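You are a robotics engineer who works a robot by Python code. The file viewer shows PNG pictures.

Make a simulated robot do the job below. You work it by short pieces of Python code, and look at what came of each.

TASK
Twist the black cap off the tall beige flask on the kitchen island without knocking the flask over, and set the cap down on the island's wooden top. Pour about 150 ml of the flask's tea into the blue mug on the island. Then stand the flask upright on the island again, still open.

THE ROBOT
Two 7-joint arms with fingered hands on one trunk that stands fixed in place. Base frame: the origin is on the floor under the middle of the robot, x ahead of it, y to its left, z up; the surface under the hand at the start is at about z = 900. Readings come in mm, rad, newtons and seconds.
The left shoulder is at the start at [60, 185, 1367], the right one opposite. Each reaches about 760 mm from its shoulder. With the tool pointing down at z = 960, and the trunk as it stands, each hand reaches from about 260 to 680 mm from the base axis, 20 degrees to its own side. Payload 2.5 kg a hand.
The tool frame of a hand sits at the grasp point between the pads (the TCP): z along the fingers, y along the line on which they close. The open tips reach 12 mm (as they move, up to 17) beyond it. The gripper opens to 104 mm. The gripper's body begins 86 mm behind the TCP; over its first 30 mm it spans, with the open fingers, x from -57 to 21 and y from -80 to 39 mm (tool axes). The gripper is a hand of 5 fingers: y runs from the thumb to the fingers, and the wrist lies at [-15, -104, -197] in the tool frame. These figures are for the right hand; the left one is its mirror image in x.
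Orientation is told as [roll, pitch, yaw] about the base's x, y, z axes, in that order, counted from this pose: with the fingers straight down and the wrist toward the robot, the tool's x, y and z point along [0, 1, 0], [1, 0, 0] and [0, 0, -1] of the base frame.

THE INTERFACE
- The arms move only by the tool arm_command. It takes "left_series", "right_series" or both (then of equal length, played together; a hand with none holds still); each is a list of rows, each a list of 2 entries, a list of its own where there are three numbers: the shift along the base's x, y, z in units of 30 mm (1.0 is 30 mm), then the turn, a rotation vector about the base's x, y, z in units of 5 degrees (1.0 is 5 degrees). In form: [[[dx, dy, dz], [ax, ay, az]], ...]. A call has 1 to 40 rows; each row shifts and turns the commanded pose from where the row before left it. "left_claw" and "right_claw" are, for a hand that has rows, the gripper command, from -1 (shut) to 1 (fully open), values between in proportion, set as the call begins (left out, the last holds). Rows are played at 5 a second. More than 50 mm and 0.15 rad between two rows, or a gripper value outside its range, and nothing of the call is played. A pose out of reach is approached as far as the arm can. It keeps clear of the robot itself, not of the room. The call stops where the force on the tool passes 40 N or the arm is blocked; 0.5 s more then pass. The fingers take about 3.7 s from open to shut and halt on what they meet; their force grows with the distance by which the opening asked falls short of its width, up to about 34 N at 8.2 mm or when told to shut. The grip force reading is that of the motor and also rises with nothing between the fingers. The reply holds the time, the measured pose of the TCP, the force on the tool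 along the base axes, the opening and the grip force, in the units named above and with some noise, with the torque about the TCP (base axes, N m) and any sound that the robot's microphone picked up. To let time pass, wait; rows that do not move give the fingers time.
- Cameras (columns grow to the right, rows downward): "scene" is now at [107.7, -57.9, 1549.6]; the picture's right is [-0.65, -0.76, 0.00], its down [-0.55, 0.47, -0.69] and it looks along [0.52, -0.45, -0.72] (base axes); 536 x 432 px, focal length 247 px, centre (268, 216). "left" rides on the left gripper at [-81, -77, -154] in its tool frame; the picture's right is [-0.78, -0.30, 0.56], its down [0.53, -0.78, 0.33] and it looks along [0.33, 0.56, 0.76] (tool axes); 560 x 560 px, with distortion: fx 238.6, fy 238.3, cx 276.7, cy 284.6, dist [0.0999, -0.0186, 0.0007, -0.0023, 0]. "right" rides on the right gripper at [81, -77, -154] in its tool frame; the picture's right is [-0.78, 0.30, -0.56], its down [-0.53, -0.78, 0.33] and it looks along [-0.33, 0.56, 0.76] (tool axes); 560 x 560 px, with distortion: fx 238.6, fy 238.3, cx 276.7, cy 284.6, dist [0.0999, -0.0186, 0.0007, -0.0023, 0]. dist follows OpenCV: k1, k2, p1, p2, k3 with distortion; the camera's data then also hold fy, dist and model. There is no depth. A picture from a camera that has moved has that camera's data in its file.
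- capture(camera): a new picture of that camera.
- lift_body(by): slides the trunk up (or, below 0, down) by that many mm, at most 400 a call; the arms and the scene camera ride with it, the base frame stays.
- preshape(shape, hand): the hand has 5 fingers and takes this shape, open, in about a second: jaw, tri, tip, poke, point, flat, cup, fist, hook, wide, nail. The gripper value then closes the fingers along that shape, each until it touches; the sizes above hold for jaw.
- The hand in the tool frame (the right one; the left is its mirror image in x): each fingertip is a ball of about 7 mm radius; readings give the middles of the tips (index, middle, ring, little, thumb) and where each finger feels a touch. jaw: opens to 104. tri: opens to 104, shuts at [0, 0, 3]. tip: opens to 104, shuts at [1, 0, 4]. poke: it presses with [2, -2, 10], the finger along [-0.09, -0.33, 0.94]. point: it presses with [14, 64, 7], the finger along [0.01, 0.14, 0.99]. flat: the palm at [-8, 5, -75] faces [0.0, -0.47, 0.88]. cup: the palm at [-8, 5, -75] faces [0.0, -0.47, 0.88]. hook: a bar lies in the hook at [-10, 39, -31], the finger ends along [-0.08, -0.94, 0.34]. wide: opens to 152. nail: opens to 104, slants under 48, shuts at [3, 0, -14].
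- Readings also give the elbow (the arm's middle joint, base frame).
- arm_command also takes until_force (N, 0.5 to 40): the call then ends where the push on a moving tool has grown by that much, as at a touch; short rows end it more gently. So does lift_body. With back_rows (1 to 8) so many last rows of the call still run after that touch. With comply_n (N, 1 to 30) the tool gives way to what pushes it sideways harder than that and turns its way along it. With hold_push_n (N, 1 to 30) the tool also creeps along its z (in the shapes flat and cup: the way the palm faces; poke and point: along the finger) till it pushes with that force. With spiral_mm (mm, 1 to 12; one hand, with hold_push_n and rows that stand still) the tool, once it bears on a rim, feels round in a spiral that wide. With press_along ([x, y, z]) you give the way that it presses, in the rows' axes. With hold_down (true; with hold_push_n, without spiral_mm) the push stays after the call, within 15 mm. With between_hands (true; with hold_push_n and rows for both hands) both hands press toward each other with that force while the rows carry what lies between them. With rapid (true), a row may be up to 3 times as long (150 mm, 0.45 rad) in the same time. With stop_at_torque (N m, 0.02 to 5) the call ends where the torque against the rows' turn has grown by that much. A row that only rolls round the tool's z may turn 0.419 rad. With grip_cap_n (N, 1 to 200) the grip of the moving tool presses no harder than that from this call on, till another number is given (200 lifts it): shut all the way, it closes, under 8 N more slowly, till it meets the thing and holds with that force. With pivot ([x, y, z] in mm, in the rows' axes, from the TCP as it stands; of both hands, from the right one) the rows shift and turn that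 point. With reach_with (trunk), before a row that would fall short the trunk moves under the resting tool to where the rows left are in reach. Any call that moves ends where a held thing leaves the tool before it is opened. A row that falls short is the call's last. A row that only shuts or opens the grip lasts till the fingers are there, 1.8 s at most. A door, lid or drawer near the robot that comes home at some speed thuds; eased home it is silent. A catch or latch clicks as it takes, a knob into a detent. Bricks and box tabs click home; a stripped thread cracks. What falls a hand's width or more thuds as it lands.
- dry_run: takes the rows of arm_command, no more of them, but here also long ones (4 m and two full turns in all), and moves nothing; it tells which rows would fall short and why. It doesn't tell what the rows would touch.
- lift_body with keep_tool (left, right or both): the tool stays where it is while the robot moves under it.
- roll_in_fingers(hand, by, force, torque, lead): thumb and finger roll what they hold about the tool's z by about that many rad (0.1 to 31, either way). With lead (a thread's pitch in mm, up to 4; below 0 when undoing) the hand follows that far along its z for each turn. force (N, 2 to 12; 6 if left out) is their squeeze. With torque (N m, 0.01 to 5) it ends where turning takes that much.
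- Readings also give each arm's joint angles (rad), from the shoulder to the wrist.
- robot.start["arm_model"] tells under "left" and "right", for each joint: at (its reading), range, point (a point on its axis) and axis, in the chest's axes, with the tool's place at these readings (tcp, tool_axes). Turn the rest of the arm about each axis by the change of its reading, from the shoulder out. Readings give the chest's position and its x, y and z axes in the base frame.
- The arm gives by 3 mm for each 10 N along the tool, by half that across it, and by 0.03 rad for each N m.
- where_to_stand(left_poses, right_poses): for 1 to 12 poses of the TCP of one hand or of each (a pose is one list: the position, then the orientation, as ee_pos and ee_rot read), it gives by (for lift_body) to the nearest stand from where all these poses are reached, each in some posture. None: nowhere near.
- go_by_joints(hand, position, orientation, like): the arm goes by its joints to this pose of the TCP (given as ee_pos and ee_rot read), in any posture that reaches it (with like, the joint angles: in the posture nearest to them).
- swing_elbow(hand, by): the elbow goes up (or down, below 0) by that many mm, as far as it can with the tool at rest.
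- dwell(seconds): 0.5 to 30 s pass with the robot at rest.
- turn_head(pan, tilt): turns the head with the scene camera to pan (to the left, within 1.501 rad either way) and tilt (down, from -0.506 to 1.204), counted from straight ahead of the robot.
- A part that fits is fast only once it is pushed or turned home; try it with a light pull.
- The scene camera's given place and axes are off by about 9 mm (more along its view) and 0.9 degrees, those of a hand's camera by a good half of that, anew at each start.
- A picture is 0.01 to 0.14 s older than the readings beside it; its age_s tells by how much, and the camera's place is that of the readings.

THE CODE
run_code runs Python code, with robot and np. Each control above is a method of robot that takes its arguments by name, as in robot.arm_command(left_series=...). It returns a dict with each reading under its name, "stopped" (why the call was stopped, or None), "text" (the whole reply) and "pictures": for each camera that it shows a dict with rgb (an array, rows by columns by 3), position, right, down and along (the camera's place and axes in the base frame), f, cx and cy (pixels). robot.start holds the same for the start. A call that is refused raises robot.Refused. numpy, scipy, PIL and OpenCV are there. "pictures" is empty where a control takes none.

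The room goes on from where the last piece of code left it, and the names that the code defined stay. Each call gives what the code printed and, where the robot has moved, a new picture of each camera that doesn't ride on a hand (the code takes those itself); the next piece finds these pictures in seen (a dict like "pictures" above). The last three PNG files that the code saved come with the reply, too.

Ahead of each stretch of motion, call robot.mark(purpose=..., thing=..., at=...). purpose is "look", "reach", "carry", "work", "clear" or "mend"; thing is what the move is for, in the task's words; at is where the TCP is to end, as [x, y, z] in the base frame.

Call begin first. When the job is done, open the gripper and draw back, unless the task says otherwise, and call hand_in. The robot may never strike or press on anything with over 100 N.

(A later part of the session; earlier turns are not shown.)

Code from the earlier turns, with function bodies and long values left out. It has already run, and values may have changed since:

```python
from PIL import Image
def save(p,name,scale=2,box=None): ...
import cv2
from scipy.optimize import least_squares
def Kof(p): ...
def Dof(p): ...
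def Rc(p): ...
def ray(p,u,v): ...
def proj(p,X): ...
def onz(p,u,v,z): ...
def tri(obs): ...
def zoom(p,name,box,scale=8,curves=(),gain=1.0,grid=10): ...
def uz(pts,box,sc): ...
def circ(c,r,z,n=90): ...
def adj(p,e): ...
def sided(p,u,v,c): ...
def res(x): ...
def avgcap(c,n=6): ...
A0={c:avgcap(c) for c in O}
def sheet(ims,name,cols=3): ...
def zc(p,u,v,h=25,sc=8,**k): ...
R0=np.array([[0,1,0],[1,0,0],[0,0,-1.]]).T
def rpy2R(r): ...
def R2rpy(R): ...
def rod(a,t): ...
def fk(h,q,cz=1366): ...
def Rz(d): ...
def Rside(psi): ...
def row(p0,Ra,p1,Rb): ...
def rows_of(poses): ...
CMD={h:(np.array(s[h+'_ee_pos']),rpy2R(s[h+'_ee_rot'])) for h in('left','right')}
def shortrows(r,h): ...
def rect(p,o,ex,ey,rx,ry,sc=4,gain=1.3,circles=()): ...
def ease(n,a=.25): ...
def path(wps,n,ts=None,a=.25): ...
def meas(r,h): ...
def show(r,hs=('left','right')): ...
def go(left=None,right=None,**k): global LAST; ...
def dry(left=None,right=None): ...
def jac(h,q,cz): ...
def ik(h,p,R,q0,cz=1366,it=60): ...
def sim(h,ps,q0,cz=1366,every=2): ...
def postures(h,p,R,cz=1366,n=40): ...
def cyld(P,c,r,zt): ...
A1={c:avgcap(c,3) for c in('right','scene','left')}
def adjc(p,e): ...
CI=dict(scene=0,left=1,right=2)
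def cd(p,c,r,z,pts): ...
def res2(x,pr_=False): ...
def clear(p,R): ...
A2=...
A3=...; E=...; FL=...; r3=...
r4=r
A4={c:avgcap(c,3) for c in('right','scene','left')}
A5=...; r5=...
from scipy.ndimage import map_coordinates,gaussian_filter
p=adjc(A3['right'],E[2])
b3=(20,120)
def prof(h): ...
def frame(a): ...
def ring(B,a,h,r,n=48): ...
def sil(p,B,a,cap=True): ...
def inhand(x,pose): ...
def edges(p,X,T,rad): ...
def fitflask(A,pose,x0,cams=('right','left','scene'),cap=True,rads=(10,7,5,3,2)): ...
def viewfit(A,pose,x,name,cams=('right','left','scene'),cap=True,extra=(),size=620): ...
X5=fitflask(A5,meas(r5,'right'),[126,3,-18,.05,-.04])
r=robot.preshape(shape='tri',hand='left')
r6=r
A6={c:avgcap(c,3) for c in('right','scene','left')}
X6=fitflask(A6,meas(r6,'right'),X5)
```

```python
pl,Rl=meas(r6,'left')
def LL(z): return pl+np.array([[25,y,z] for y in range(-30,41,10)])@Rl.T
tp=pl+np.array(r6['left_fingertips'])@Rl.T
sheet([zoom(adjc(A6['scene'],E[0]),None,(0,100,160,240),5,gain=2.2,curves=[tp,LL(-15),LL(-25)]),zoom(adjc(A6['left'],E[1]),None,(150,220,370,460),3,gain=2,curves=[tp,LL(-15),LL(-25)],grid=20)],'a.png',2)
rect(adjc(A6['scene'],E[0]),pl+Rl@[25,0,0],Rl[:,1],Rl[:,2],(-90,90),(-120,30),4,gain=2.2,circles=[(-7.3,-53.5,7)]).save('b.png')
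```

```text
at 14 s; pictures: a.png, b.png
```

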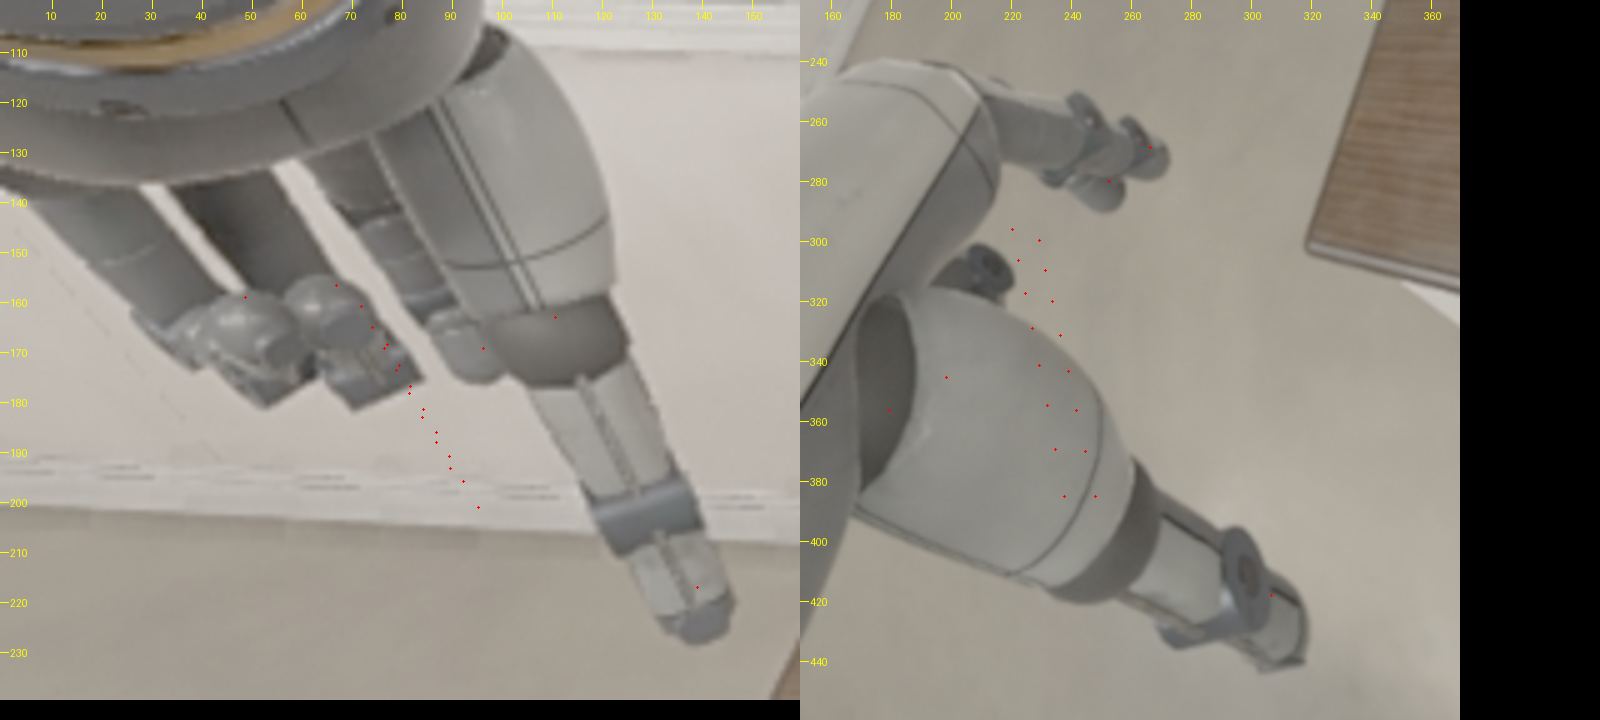

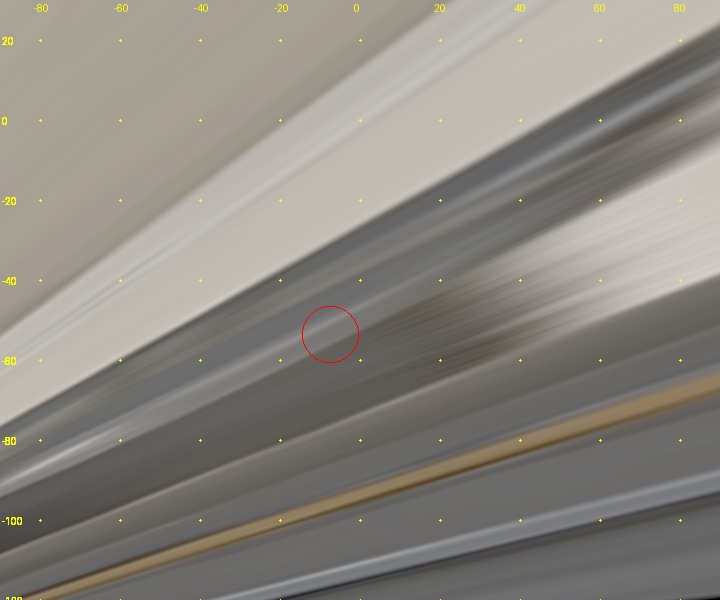

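```python
def align(a,b):
    a=a/np.linalg.norm(a);b=b/np.linalg.norm(b);v=np.cross(a,b);n=np.linalg.norm(v)
    return np.eye(3) if n<1e-9 else rod(v/n,np.arctan2(n,a@b))
UP=np.array([0,0,1.])
def rpose(x,B,psi):
    R=Rside(psi);b,a=inhand(x,(np.zeros(3),R));R=align(a,UP)@R;b,a=inhand(x,(np.zeros(3),R));return np.array(B,float)-b,R
W=np.array([395,-5.]);ZB=925
hold=rpose(X6,np.r_[W,ZB],65)
lp=path([CMD['left'],(np.r_[W,ZB+262+30],Rz(-65)@R0)],17)
lp=[CMD['left']]*3+lp
rp=path([CMD['right'],hold],17);rp=rp+[rp[-1]]*3
print([(np.linalg.norm(l[0][:2]-inhand(X6,q)[0][:2]).round(),(l[0][2]-inhand(X6,q)[0][2]-262).round()) for l,q in zip(lp,rp)])
d=dry(left=lp,right=rp)
zt=ZB+262-19
l2=lp[::4]+[(np.r_[W,zt],Rz(a)@R0) for a in range(-65,296,15)];r2_=rp[::4]+[hold]*(len(l2)-6)
d2=dry(left=l2,right=r2_)
```

```text
[(np.float64(272.0), np.float64(188.0)), (np.float64(267.0), np.float64(188.0)), (np.float64(255.0), np.float64(188.0)), (np.float64(236.0), np.float64(188.0)), (np.float64(216.0), np.float64(185.0)), (np.float64(195.0), np.float64(179.0)), (np.float64(175.0), np.float64(170.0)), (np.float64(155.0), np.float64(160.0)), (np.float64(136.0), np.float64(148.0)), (np.float64(117.0), np.float64(137.0)), (np.float64(98.0), np.float64(126.0)), (np.float64(78.0), np.float64(115.0)), (np.float64(59.0), np.float64(104.0)), (np.float64(41.0), np.float64(92.0)), (np.float64(23.0), np.float64(81.0)), (np.float64(11.0), np.float64(70.0)), (np.float64(8.0), np.float64(59.0)), (np.float64(7.0), np.float64(48.0)), (np.float64(3.0), np.float64(39.0)), (np.float64(1.0), np.float64(32.0)), (np.float64(0.0), np.float64(30.0))]
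left max step 12.069173767218803 0.08055526681932927
right max step 24.240518220045498 0.07096816534925406
every row is in reach
left fingertips at the last pose, as now bent (base frame): [[412.0, -63.0, 1213.0], [428.0, -56.0, 1212.0], [415.0, 10.0, 1269.0], [424.0, 17.0, 1273.0], [370.0, 47.0, 1214.0]]
right fingertips at the last pose, as now bent (base frame): [[438.0, 3.0, 1057.0], [437.0, 4.0, 1041.0], [438.0, -2.0, 1025.0], [436.0, -17.0, 1011.0], [374.0, 32.0, 1049.0]]
left max step 49.0 0.3222210672773152
right max step 96.96207288018186 0.28387266139701595
every row is in reach
left fingertips at the last pose, as now bent (base frame): [[412.0, -63.0, 1165.0], [428.0, -56.0, 1164.0], [415.0, 11.0, 1220.0], [424.0, 17.0, 1224.0], [370.0, 47.0, 1166.0]]
right fingertips at the last pose, as now bent (base frame): [[438.0, 3.0, 1057.0], [437.0, 3.0, 1041.0], [438.0, -3.0, 1024.0], [436.0, -17.0, 1010.0], [374.0, 31.0, 1048.0]]
at 14 s; pictures: scene
```

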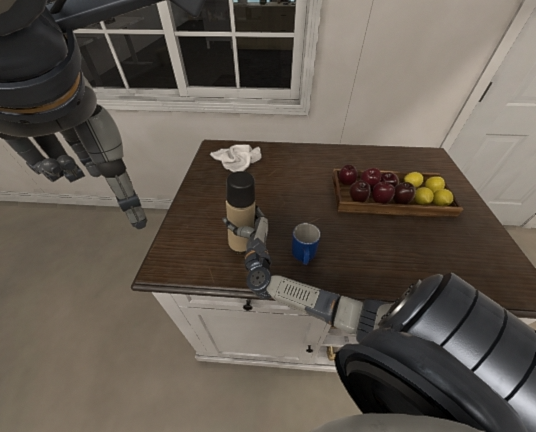

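```python
robot.mark(purpose='carry',thing='beige flask',at=hold[0].tolist())
r=go(left=lp,right=rp);show(r);r7=r
A7={c:avgcap(c,3) for c in('right','scene','left')}
X7=fitflask(A7,meas(r7,'right'),X6);fitflask(A7,meas(r7,'right'),X7,['right']);viewfit(A7,meas(r7,'right'),X7,'a.png')
print(inhand(X7,meas(r7,'right')))
```

```text
t 18.1 stopped None chest [0.6, 0.1, 1365.9]
   left_ee_pos [395.2, -6.3, 1216.0]
   left_ee_rot [-0.004, -0.003, -1.133]
   left_force [0.1, 0.7, 0.3]
   left_torque [-0.01, 0.02, 0.01]
   left_gripper_width 102.1
   left_grasp_force 0.0
   left_shape tri
   left_fingertips [[-8.8, 59.0, 2.8], [8.9, 58.7, 3.9], [25.4, -7.4, -54.4], [37.0, -8.4, -61.2], [-0.3, -59.8, 2.2]]
   left_joint angles [1.658, 0.689, -1.497, 1.998, -1.585, 1.023, -2.927]
   left_elbow [280.4, 342.6, 1386.2]
   right_ee_pos [403.9, 15.3, 1052.5]
   right_ee_rot [1.511, -0.052, -0.435]
   right_force [0.7, 0.4, -6.6]
   right_torque [0.13, -0.02, 0.02]
   right_gripper_width 50.7
   right_grasp_force 34.2
   right_shape jaw
   right_fingertips [[5.1, 35.9, 2.2], [-11.6, 33.6, 2.9], [-28.1, 36.2, 0.5], [-43.0, 39.9, -13.3], [0.2, -34.3, 1.7]]
   right_touch [[6.5, 38.3, -23.1], [-11.0, 30.2, 0.9], [-27.0, 33.7, -3.8], [-44.2, 35.8, -20.9], [0.0, -32.0, -5.2]]
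   right_joint angles [0.019, 0.56, -0.96, 1.752, 1.435, 0.513, 0.461]
   right_elbow [79.0, -316.2, 1130.5]
   left joints allow a turn about the tool's z of [0.0, -6.283]
   right joints allow a turn about the tool's z of [0.175, -4.363]
fit [129.453   1.216 -20.265] [ 2.927 -2.014] med 0.59 322
fit [128.317   0.829 -23.082] [ 2.845 -2.821] med 0.45 97
(array([395.191,  -6.475, 924.359]), array([0.009, 0.023, 1.   ]))
at 18 s; pictures: scene, a.png
```

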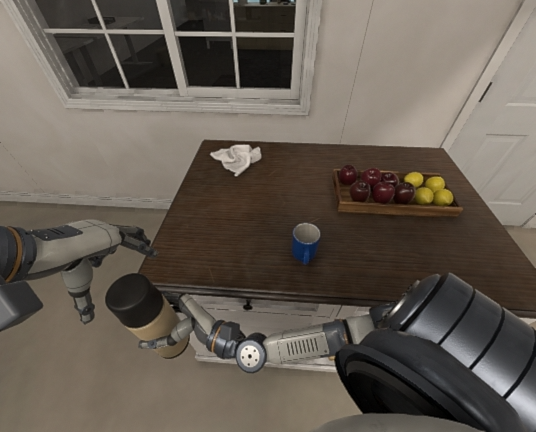

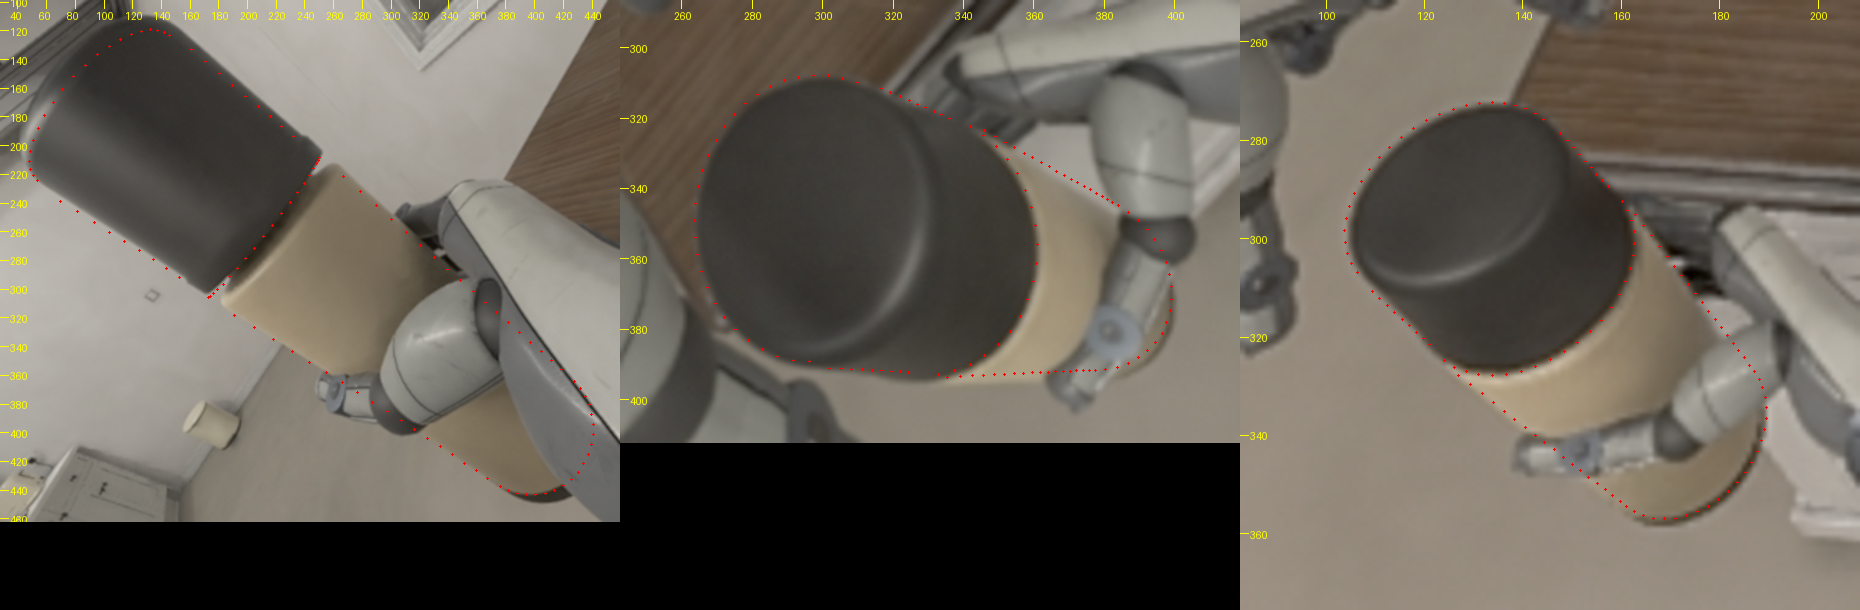

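```python
a=np.asarray(A6['right']['rgb']).mean(2);b=np.asarray(A7['right']['rgb']).mean(2)
ea=cv2.Canny(a.astype(np.uint8),20,45);eb=cv2.Canny(b.astype(np.uint8),20,45)
Image.fromarray(np.dstack([ea,eb,eb])).crop((20,90,460,470)).resize((1100,950),Image.NEAREST).save('b.png')
SH=np.array([37.8,37,36.2,34.5,259,33.2,197.5])
def sil(p,B,a,cap=True,S=None):
    S=SH if S is None else S
    o=p['position'];w=o-B;hc=w@a;w=w-hc*a;D=np.linalg.norm(w);w/=D;t=np.cross(a,w)
    h=np.r_[np.linspace(20,185,18),np.linspace(210,252,9) if cap else []];h=np.r_[h,h];sg=np.repeat([-1,1],len(h)//2)
    r=np.interp(h,[0,190,208,256],[S[0],S[0],S[2],S[3]])
    X=[B+np.outer(h,a)+np.outer(r*r/D,w)+np.outer(r*sg*np.sqrt(np.maximum(0,1-(r/D)**2)),t)];T=[np.tile(a,(len(h),1))];ok=[np.full(len(h),D>60)]
    for hh,r in ([(S[4],S[5]),(S[6],S[1])] if cap else [])+[(12,S[0])]:
        C,N,Tt=ring(B,a,hh,r);front=N@w>r/D
        X.append(C);T.append(Tt);ok.append(~front if (hh>250 and hc>hh) else front)
    return np.concatenate(X),np.concatenate(T),np.concatenate(ok)
# joint calibration: the standing flask in views 0..3, the held flask in views 6 and 7
stand=[('scene',A0['scene']),('left',A0['left']),('right',A0['right']),('right',A1['right']),('right',A2['right']),('right',A3['right'])]
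def views(z):
    Ee=z[:18].reshape(3,6);out=[(adjc(p,Ee[CI[c]]),z[25:28],UP) for c,p in stand]
    for A,r_,x in((A6,r6,z[28:33]),(A7,r7,z[33:38])): out+=[(adjc(A[c],Ee[CI[c]]),*inhand(x,meas(r_,'right'))) for c in A]
    return out
z0_=np.r_[E.ravel(),SH,FL,904,X6,X6];z=z0_.copy()
sg_=np.r_[np.tile([2.5,2.5,2.5,.003,.003,.003],3),np.ones(7)*1.5,3,3,4,np.tile([5,5,5,.05,.05],2)]
for rad in(5,4,3,2):
    ob=[]
    for p,B,a in views(z):
        X,T,ok=sil(p,B,a,True,z[18:25]);e,n,g=edges(p,X,T,max(2,rad*min(1,300/np.linalg.norm(p['position']-B-130*a))));ob.append((e,n,ok&g))
    fn=lambda z:np.r_[np.concatenate([np.arcsinh(((proj(p,sil(p,B,a,True,z[18:25])[0])-e)*n).sum(1)[m]/.4)*.3 for (p,B,a),(e,n,m) in zip(views(z),ob)]),(z-z0_)/sg_]
    z=least_squares(fn,z,x_scale=sg_,max_nfev=15).x
print(z[:18].reshape(3,6),z[18:25],z[25:28],z[28:33],z[33:38])
E=z[:18].reshape(3,6);SH=z[18:25];X7=z[33:38];FLB=z[25:28]
B,a=inhand(X7,meas(r7,'right'));print(B,a,B+a*262)
viewfit(A7,meas(r7,'right'),X7,'a.png')
```

```text
[[-3.271 -1.526 -5.983 -0.006  0.001  0.006]
 [-0.777 -3.453  6.696  0.002  0.002  0.   ]
 [-1.448  5.407  2.523  0.     0.003  0.001]] [ 38.142  36.085  36.14   33.976 259.483  31.916 195.839] [ 559.464 -373.727  903.912] [126.81    1.08  -19.151   0.055  -0.055] [128.183   1.541 -19.954   0.052  -0.051]
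[396.352  -4.371 925.592] [0.004 0.008 1.   ] [ 397.361   -2.358 1187.583]
at 18 s; pictures: b.png, a.png
```

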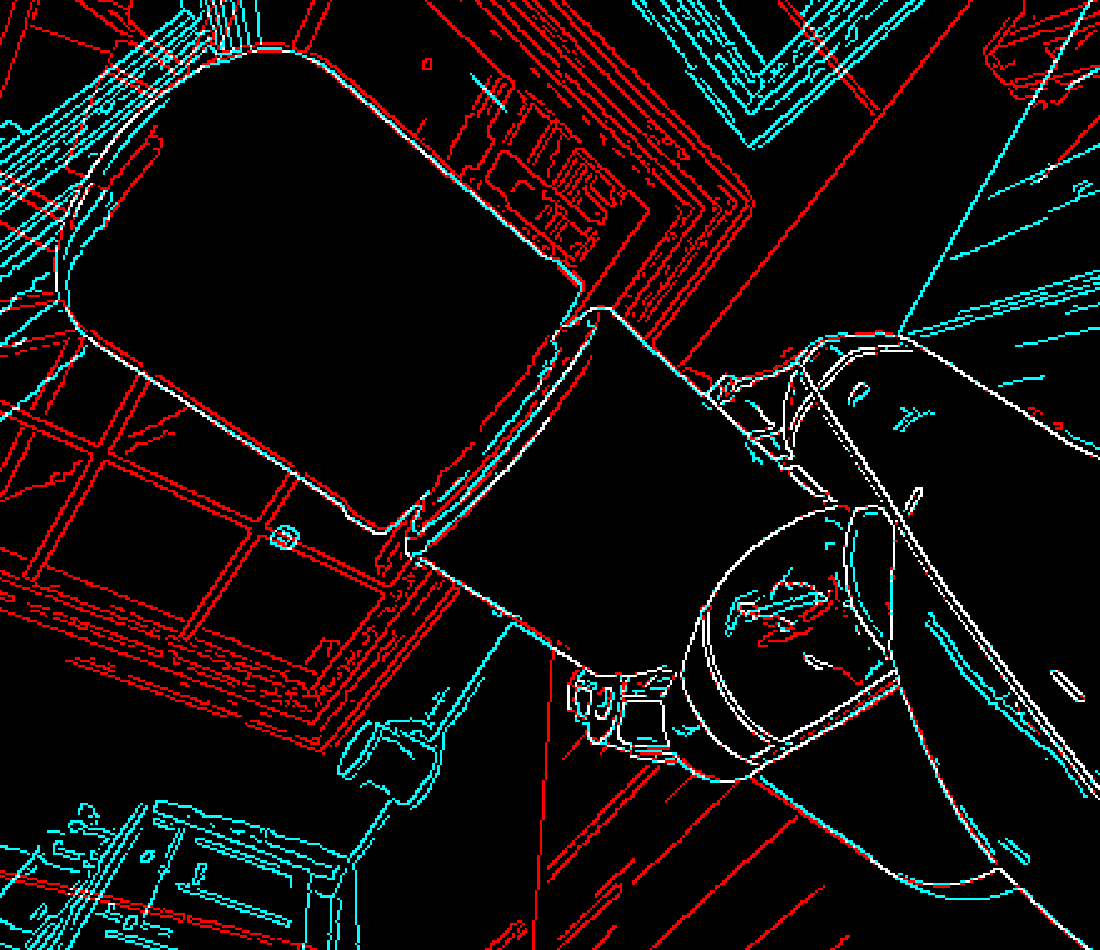

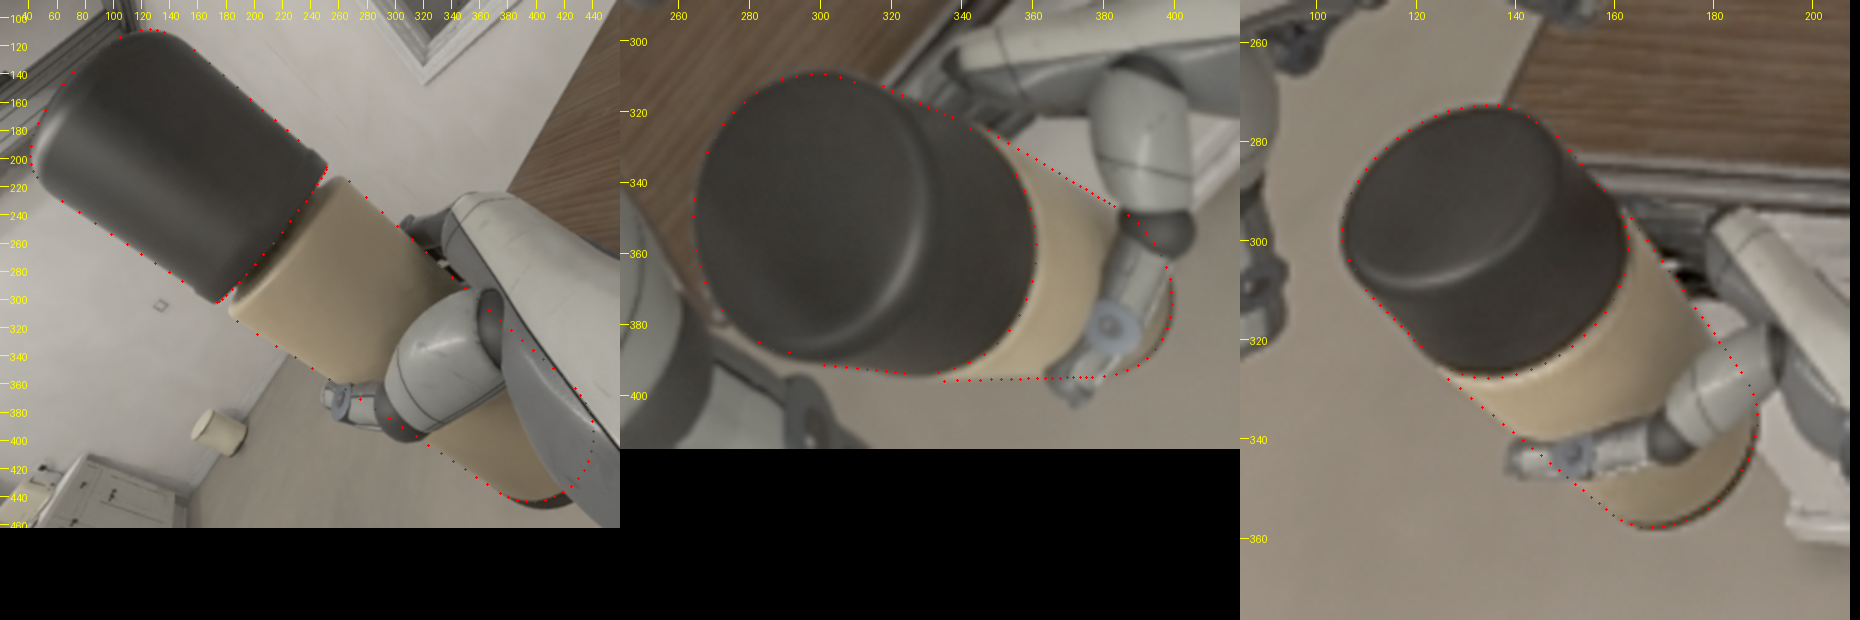

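```python
pc=np.array([397,-2.3,1169.]);YAW=-65
robot.mark(purpose='reach',thing='black cap',at=pc.tolist())
r=go(left=path([CMD['left'],(pc,Rz(YAW)@R0)],5),left_claw=0.62);show(r,['left'])
if not r['stopped'] and np.linalg.norm(r['left_force'])<3:
    r=go(left=[CMD['left']]*2,left_claw=-1);show(r);r8=r
    A8={c:avgcap(c,3) for c in('right','scene','left')}
    X8=fitflask(A8,meas(r8,'right'),X7,rads=(5,3,2));viewfit(A8,meas(r8,'right'),X8,'a.png')
    B,a=inhand(X8,meas(r8,'right'));print(B,a,B+a*243)
```

```text
t 19.5 stopped None chest [0.7, -0.4, 1366.6]
   left_ee_pos [397.3, -2.8, 1166.9]
   left_ee_rot [-0.002, -0.003, -1.132]
   left_force [-0.1, -0.3, -0.5]
   left_torque [-0.01, 0.04, -0.02]
   left_gripper_width 84.1
   left_grasp_force 0.1
   left_shape tri
   left_fingertips [[-9.0, 49.3, 4.5], [8.6, 50.2, 4.9], [25.4, -7.4, -54.4], [35.9, -7.8, -60.6], [-0.1, -49.5, 2.5]]
   left_joint angles [1.576, 0.702, -1.585, 2.009, -1.705, 0.923, -2.92]
   left_elbow [278.3, 346.6, 1367.7]
   left joints allow a turn about the tool's z of [0.0, -6.283]
t 21.2 stopped None chest [0.8, -0.4, 1366.6]
   left_ee_pos [397.3, -2.4, 1167.1]
   left_ee_rot [0.0, -0.001, -1.132]
   left_force [-0.6, 2.0, -0.6]
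   left_mean force [-0.16, 0.43, -0.02]
   left_torque [0.09, 0.04, 0.01]
   left_gripper_width 57.2
   left_grasp_force 33.9
   left_shape tri
   left_fingertips [[-8.8, 40.1, 3.3], [8.7, 39.5, 3.5], [24.8, -6.1, -60.5], [36.1, -7.1, -67.0], [-0.4, -40.1, 3.0]]
   left_touch [[-8.9, 35.7, 4.0], [6.8, 36.2, 3.7], None, None, [-0.4, -36.0, 2.9]]
   left_joint angles [1.578, 0.7, -1.585, 2.009, -1.703, 0.927, -2.918]
   left_elbow [278.3, 346.6, 1367.7]
   right_ee_pos [404.0, 14.9, 1052.7]
   right_ee_rot [1.511, -0.052, -0.436]
   right_force [-0.1, -1.1, -6.9]
   right_mean force [-0.14, -0.3, -6.39]
   right_torque [0.12, -0.08, -0.01]
   right_gripper_width 50.7
   right_grasp_force 34.1
   right_shape jaw
   right_fingertips [[5.1, 35.9, 2.2], [-11.6, 33.6, 2.9], [-28.1, 36.2, 0.5], [-43.0, 39.9, -13.3], [0.2, -34.3, 1.7]]
   right_touch [[7.7, 37.4, -22.7], [-11.1, 30.0, 0.6], [-28.1, 33.1, -3.0], [-44.0, 36.1, -21.3], [0.1, -32.0, -5.0]]
   right_joint angles [0.019, 0.56, -0.962, 1.747, 1.429, 0.517, 0.469]
   right_elbow [76.8, -313.1, 1131.2]
   left joints allow a turn about the tool's z of [0.0, -6.283]
fit [128.232   1.742 -19.729] [ 3.071 -3.226] med 0.27 316
[396.842  -3.993 925.736] [0.003 0.003 1.   ] [ 397.528   -3.363 1168.735]
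at 21 s; pictures: scene, a.png
```

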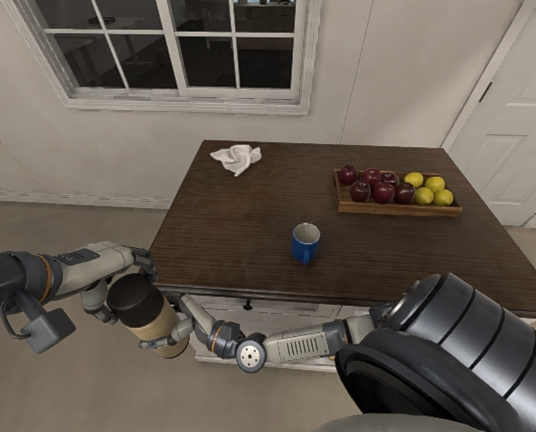

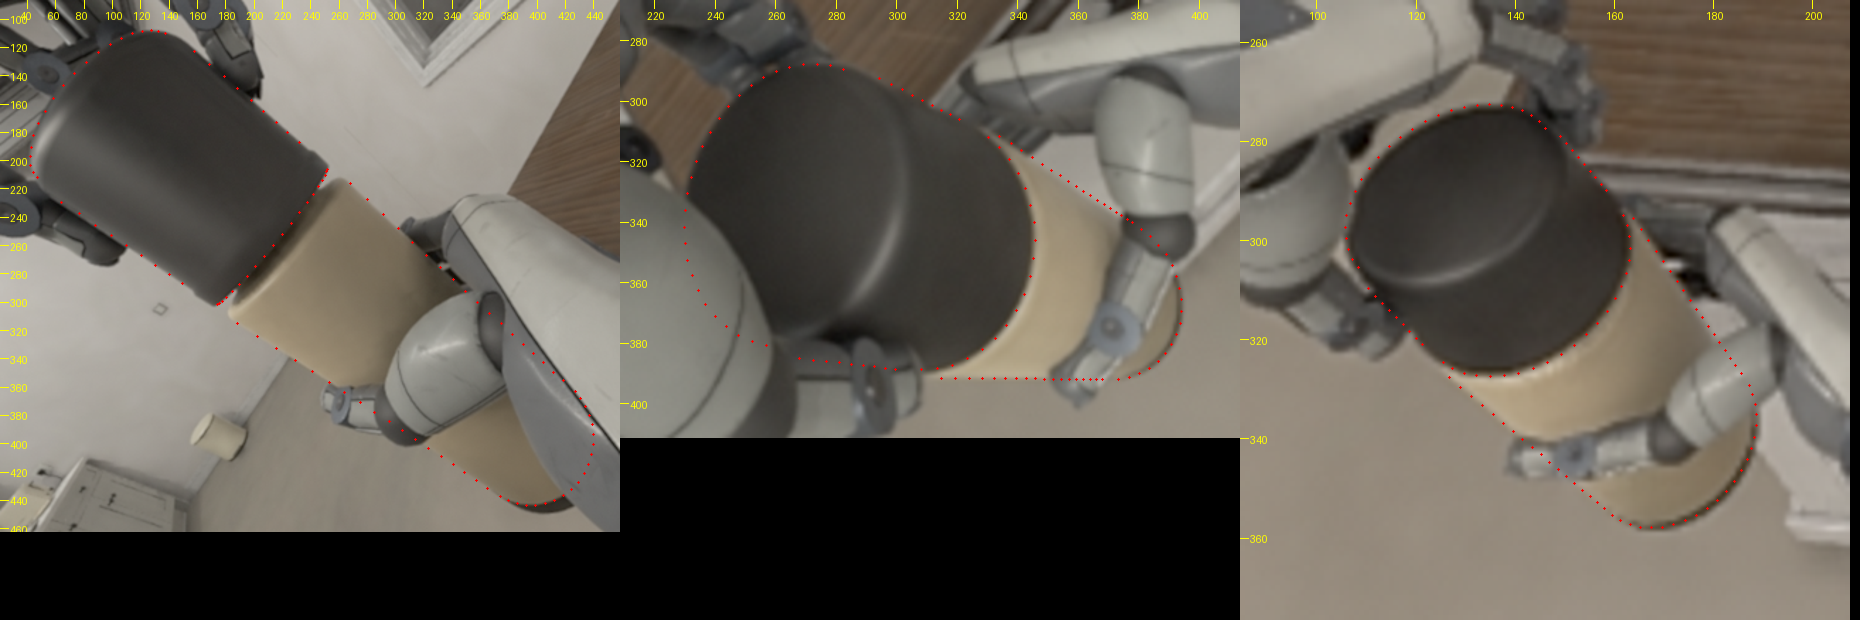

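```python
robot.mark(purpose='work',thing='black cap',at=(pc+[0,0,3]).tolist())
def twist(deg,n,dp=(0,0,0),**k):
    global YAW
    p0,Ra=CMD['left'];ps=[(p0+np.array(dp)*u,Rz(deg*u)@Ra) for u in ease(n,.15)]
    r=go(left=ps,**k);YAW+=deg;return r
r=twist(35,6,(0,0,.3));show(r);r9=r
A9={c:avgcap(c,3) for c in('right','scene','left')}
X9=fitflask(A9,meas(r9,'right'),X8,rads=(7,5,3,2));viewfit(A9,meas(r9,'right'),X9,'a.png')
B,a=inhand(X9,meas(r9,'right'));print(B,a,B+a*243)
```

```text
t 23.1 stopped None chest [0.7, -0.4, 1366.6]
   left_ee_pos [396.4, -4.6, 1167.9]
   left_ee_rot [0.0, 0.002, -0.522]
   left_force [-0.8, 1.9, -0.2]
   left_torque [0.09, 0.07, 0.05]
   left_gripper_width 54.9
   left_grasp_force 33.9
   left_shape tri
   left_fingertips [[-7.8, 39.6, 4.6], [10.1, 37.4, 3.6], [25.4, -4.0, -66.2], [37.2, -6.9, -70.0], [-7.2, -39.8, 3.1]]
   left_touch [[-8.4, 36.4, 4.8], [7.5, 33.8, 4.0], None, None, [-6.9, -35.4, 3.8]]
   left_joint angles [1.592, 0.602, -1.597, 2.169, -2.145, 1.244, -1.991]
   left_elbow [293.7, 321.4, 1369.7]
   right_ee_pos [403.8, 15.0, 1052.9]
   right_ee_rot [1.515, -0.054, -0.435]
   right_force [0.3, -1.4, -6.5]
   right_torque [0.21, -0.11, -0.07]
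   right_gripper_width 51.3
   right_grasp_force 33.4
   right_shape jaw
   right_fingertips [[5.2, 36.2, 3.5], [-11.6, 33.6, 2.9], [-28.1, 36.2, 0.5], [-43.7, 40.2, -12.4], [0.2, -33.6, 2.1]]
   right_touch [[7.7, 38.5, -23.9], [-11.0, 29.9, 0.6], [-28.9, 34.4, -4.8], [-43.9, 35.8, -20.2], [-0.5, -31.9, -4.7]]
   right_joint angles [0.023, 0.562, -0.965, 1.745, 1.421, 0.518, 0.48]
   right_elbow [78.5, -316.2, 1130.6]
   left joints allow a turn about the tool's z of [0.524, -5.585]
fit [128.752   1.287 -20.058] [ 3.427 -3.983] med 0.44 304
[396.554  -1.788 925.348] [-0.001 -0.015  1.   ] [ 396.398   -5.354 1168.322]
at 23 s; pictures: scene, a.png
```

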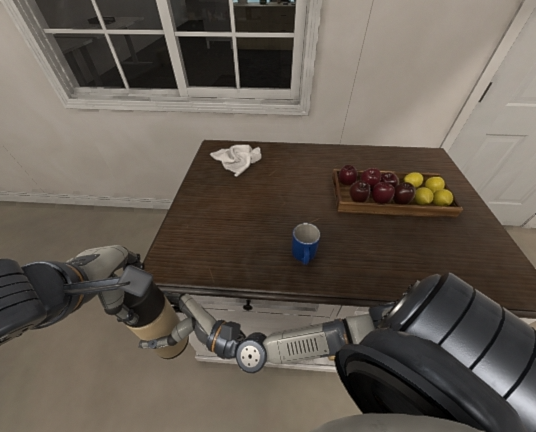

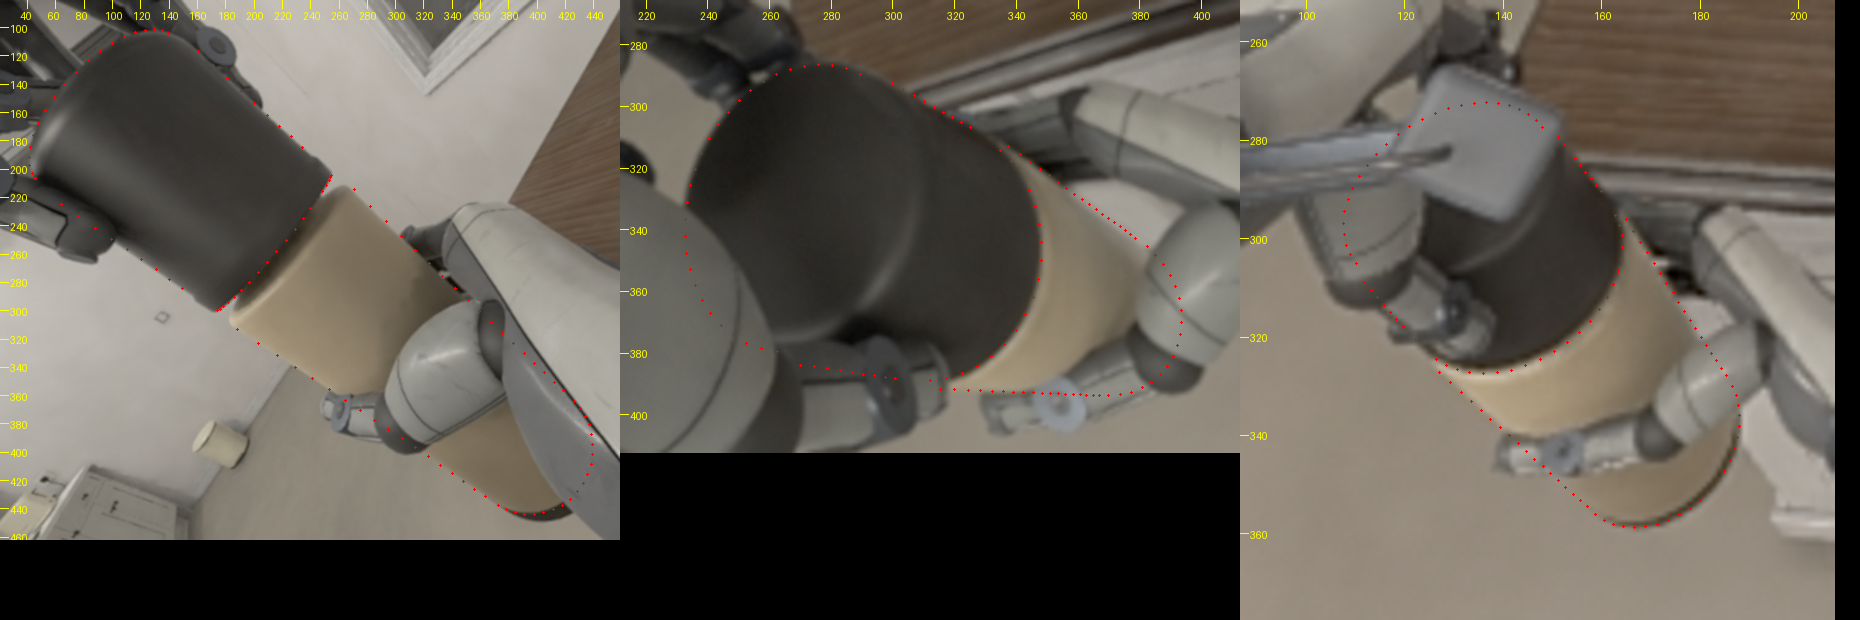

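```python
def twist(deg,n,dp=(0,0,0),c=(-1.5,0,0),**k):
    global YAW
    p0,Ra=CMD['left'];c=np.array(c,float);pv=p0+Ra@c
    ps=[(pv+np.array(dp)*u-Rz(deg*u)@Ra@c,Rz(deg*u)@Ra) for u in ease(n,.12)]
    d=robot.dry_run(left_series=rows_of(ps));assert not shortrows(d,'left'),d['text']
    r=go(left=ps,**k);YAW+=deg;return r
r=twist(120,17,(.4,1.2,1.3));show(r);r10=r
A10={c:avgcap(c,3) for c in('right','scene','left')}
X10=fitflask(A10,meas(r10,'right'),X9,cams=('right','left'),rads=(7,5,3,2));viewfit(A10,meas(r10,'right'),X10,'a.png')
B,a=inhand(X10,meas(r10,'right'));print(B,a,B+a*243)
sheet([zoom(A['right'],None,(160,190,290,320),4,gain=1.6,grid=20) for A in(A8,A9,A10)],'b.png')
```

```text
t 26.9 stopped None chest [0.8, -0.3, 1366.4]
   left_ee_pos [395.5, -2.8, 1169.0]
   left_ee_rot [-0.002, -0.001, 1.572]
   left_force [-0.2, -0.7, 0.9]
   left_torque [-0.04, 0.0, -0.1]
   left_gripper_width 54.4
   left_grasp_force 34.1
   left_shape tri
   left_fingertips [[-8.8, 39.0, 4.1], [8.4, 40.1, 4.3], [25.4, -4.0, -66.2], [37.2, -6.9, -70.0], [0.0, -40.0, 3.6]]
   left_touch [[-8.7, 35.8, 3.8], [6.6, 36.2, 3.5], None, None, [0.1, -36.5, 2.4]]
   left_joint angles [1.754, -0.086, -1.787, 1.386, -1.443, 2.021, -0.154]
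   left_elbow [324.0, 142.6, 1413.7]
   right_ee_pos [403.8, 15.5, 1052.7]
   right_ee_rot [1.512, -0.052, -0.434]
   right_force [-0.8, -0.6, -8.1]
   right_torque [0.17, -0.1, 0.06]
   right_gripper_width 50.7
   right_grasp_force 34.2
   right_shape jaw
   right_fingertips [[6.3, 35.6, 4.5], [-11.6, 33.6, 2.9], [-28.1, 36.2, 0.5], [-43.6, 39.9, -13.0], [0.1, -34.2, 2.4]]
   right_touch [[8.4, 37.8, -22.7], [-11.0, 29.6, 0.9], [-27.6, 34.5, -3.5], [-43.7, 35.4, -21.9], [0.4, -32.3, -5.1]]
   right_joint angles [0.023, 0.562, -0.963, 1.747, 1.426, 0.515, 0.475]
   right_elbow [78.5, -316.2, 1130.6]
   left joints allow a turn about the tool's z of [2.618, -3.491]
fit [126.752   1.299 -20.397] [ 2.576 -3.131] med 0.3 198
[396.954  -4.357 927.217] [-0.005  0.007  1.   ] [ 395.811   -2.702 1170.209]
at 27 s; pictures: scene, a.png, b.png
```

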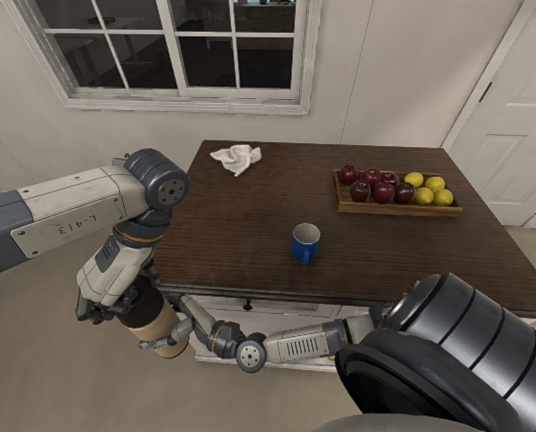

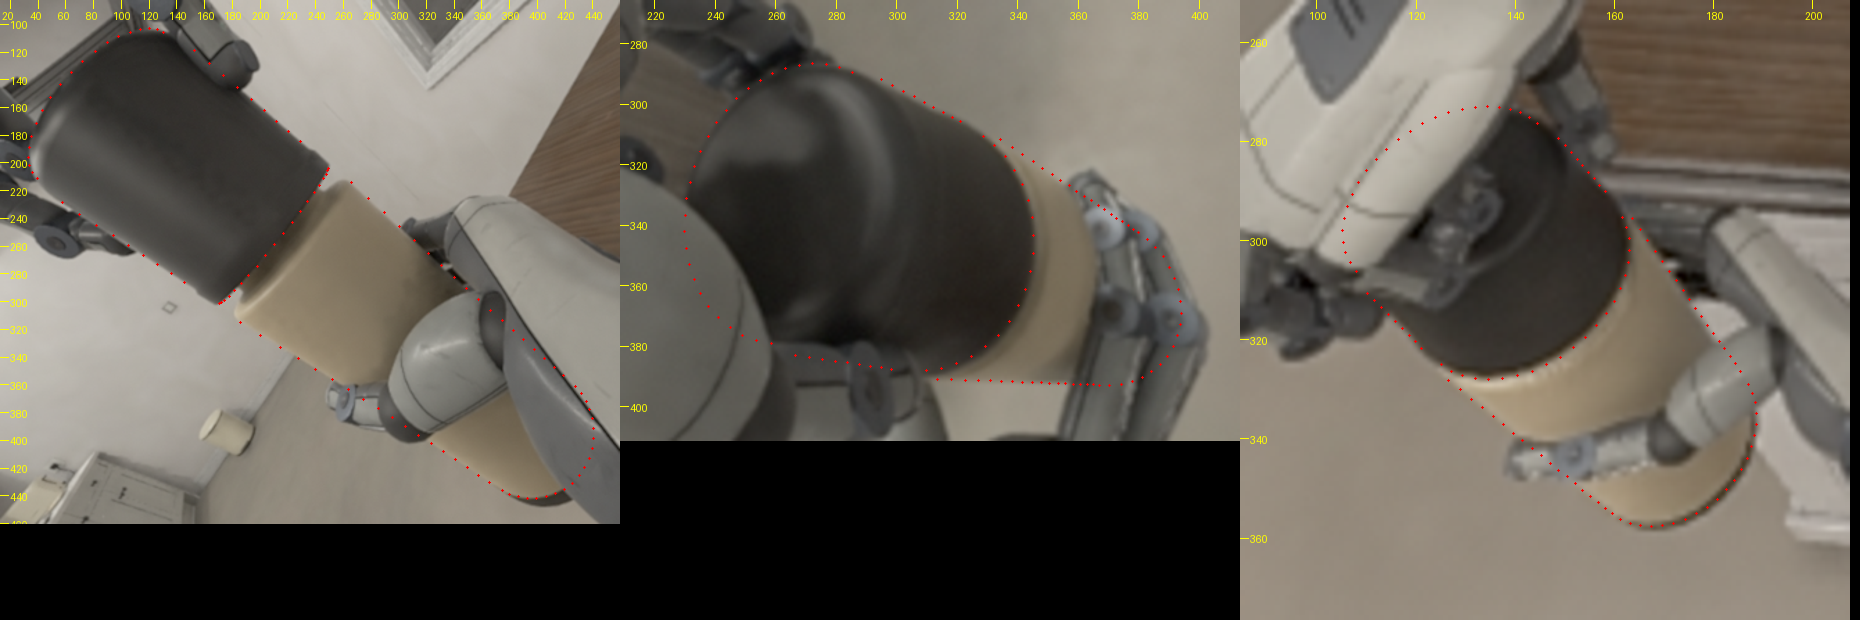

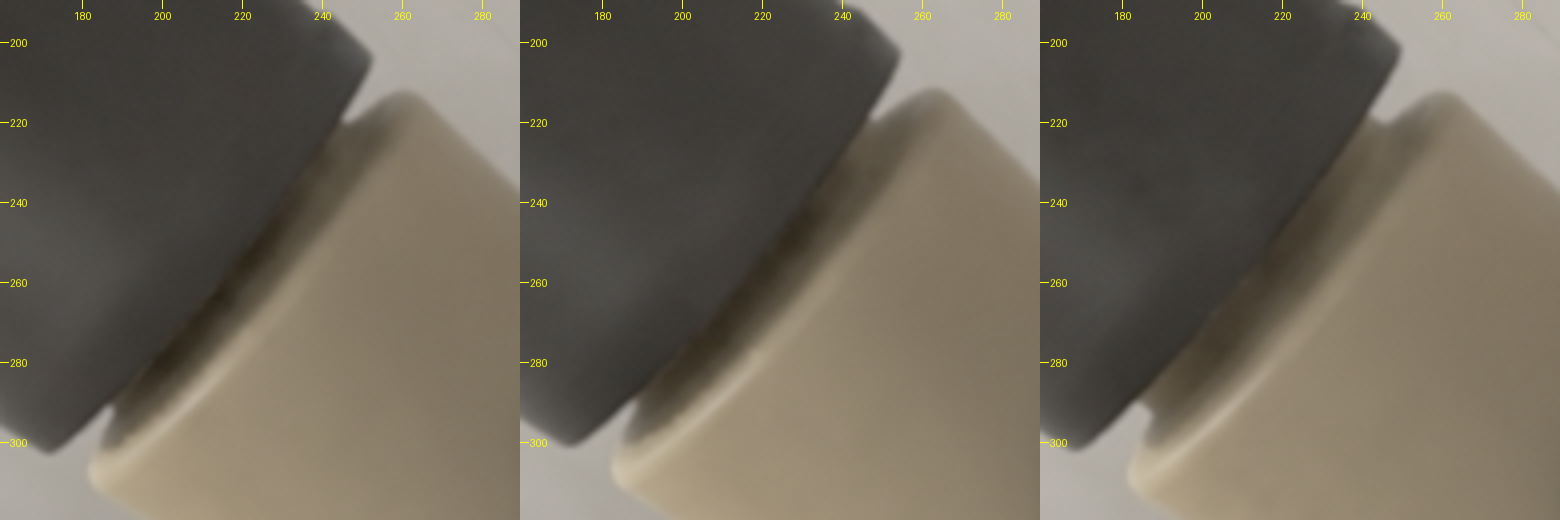

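```python
r=twist(195,27,(.8,-.5,4.8),c=(0,0,0));show(r);r11=r
A11={c:avgcap(c,3) for c in('right','scene','left')}
X11=fitflask(A11,meas(r11,'right'),X10,cams=('right','left'),rads=(7,5,3,2));viewfit(A11,meas(r11,'right'),X11,'a.png')
B,a=inhand(X11,meas(r11,'right'));print(B,a,B+a*243)
sheet([zoom(A['right'],None,(150,180,290,320),4,gain=1.6,grid=20) for A in(A8,A10,A11)],'b.png')
```

```text
t 32.6 stopped None chest [0.7, -0.4, 1366.3]
   left_ee_pos [396.0, -3.9, 1174.2]
   left_ee_rot [-0.009, -0.002, -1.31]
   left_force [1.9, 0.0, -5.7]
   left_torque [0.04, -0.05, -0.08]
   left_gripper_width 54.4
   left_grasp_force 34.0
   left_shape tri
   left_fingertips [[-8.8, 39.0, 4.1], [8.8, 39.4, 4.4], [25.4, -4.0, -66.2], [37.2, -6.9, -70.0], [0.0, -40.0, 3.6]]
   left_touch [[-9.1, 35.5, 3.5], [8.7, 36.6, 3.7], None, None, [0.3, -35.9, 2.9]]
   left_joint angles [2.121, 0.532, -2.234, 1.927, -0.983, 0.471, 2.81]
   left_elbow [274.7, 310.6, 1480.7]
   right_ee_pos [404.1, 14.6, 1051.1]
   right_ee_rot [1.51, -0.059, -0.435]
   right_force [-0.8, 0.1, -1.8]
   right_torque [-0.01, -0.14, 0.02]
   right_gripper_width 50.8
   right_grasp_force 33.8
   right_shape jaw
   right_fingertips [[6.4, 35.3, 3.2], [-11.6, 33.6, 2.9], [-28.1, 36.2, 0.5], [-43.1, 38.2, -12.9], [0.8, -34.7, 2.1]]
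   right_touch [[6.2, 36.5, -7.8], [-10.7, 30.4, 1.0], [-27.7, 33.0, -4.3], [-44.0, 35.3, -20.8], [0.9, -31.9, -4.9]]
   right_joint angles [0.019, 0.562, -0.96, 1.752, 1.429, 0.513, 0.463]
   right_elbow [75.2, -312.5, 1129.4]
   left joints allow a turn about the tool's z of [6.109, -0.175]
fit [124.677   1.736 -19.771] [ 3.484 -3.34 ] med 0.6 176
[396.971  -4.201 927.725] [0.003 0.002 1.   ] [ 397.594   -3.803 1170.724]
at 33 s; pictures: scene, a.png, b.png
```

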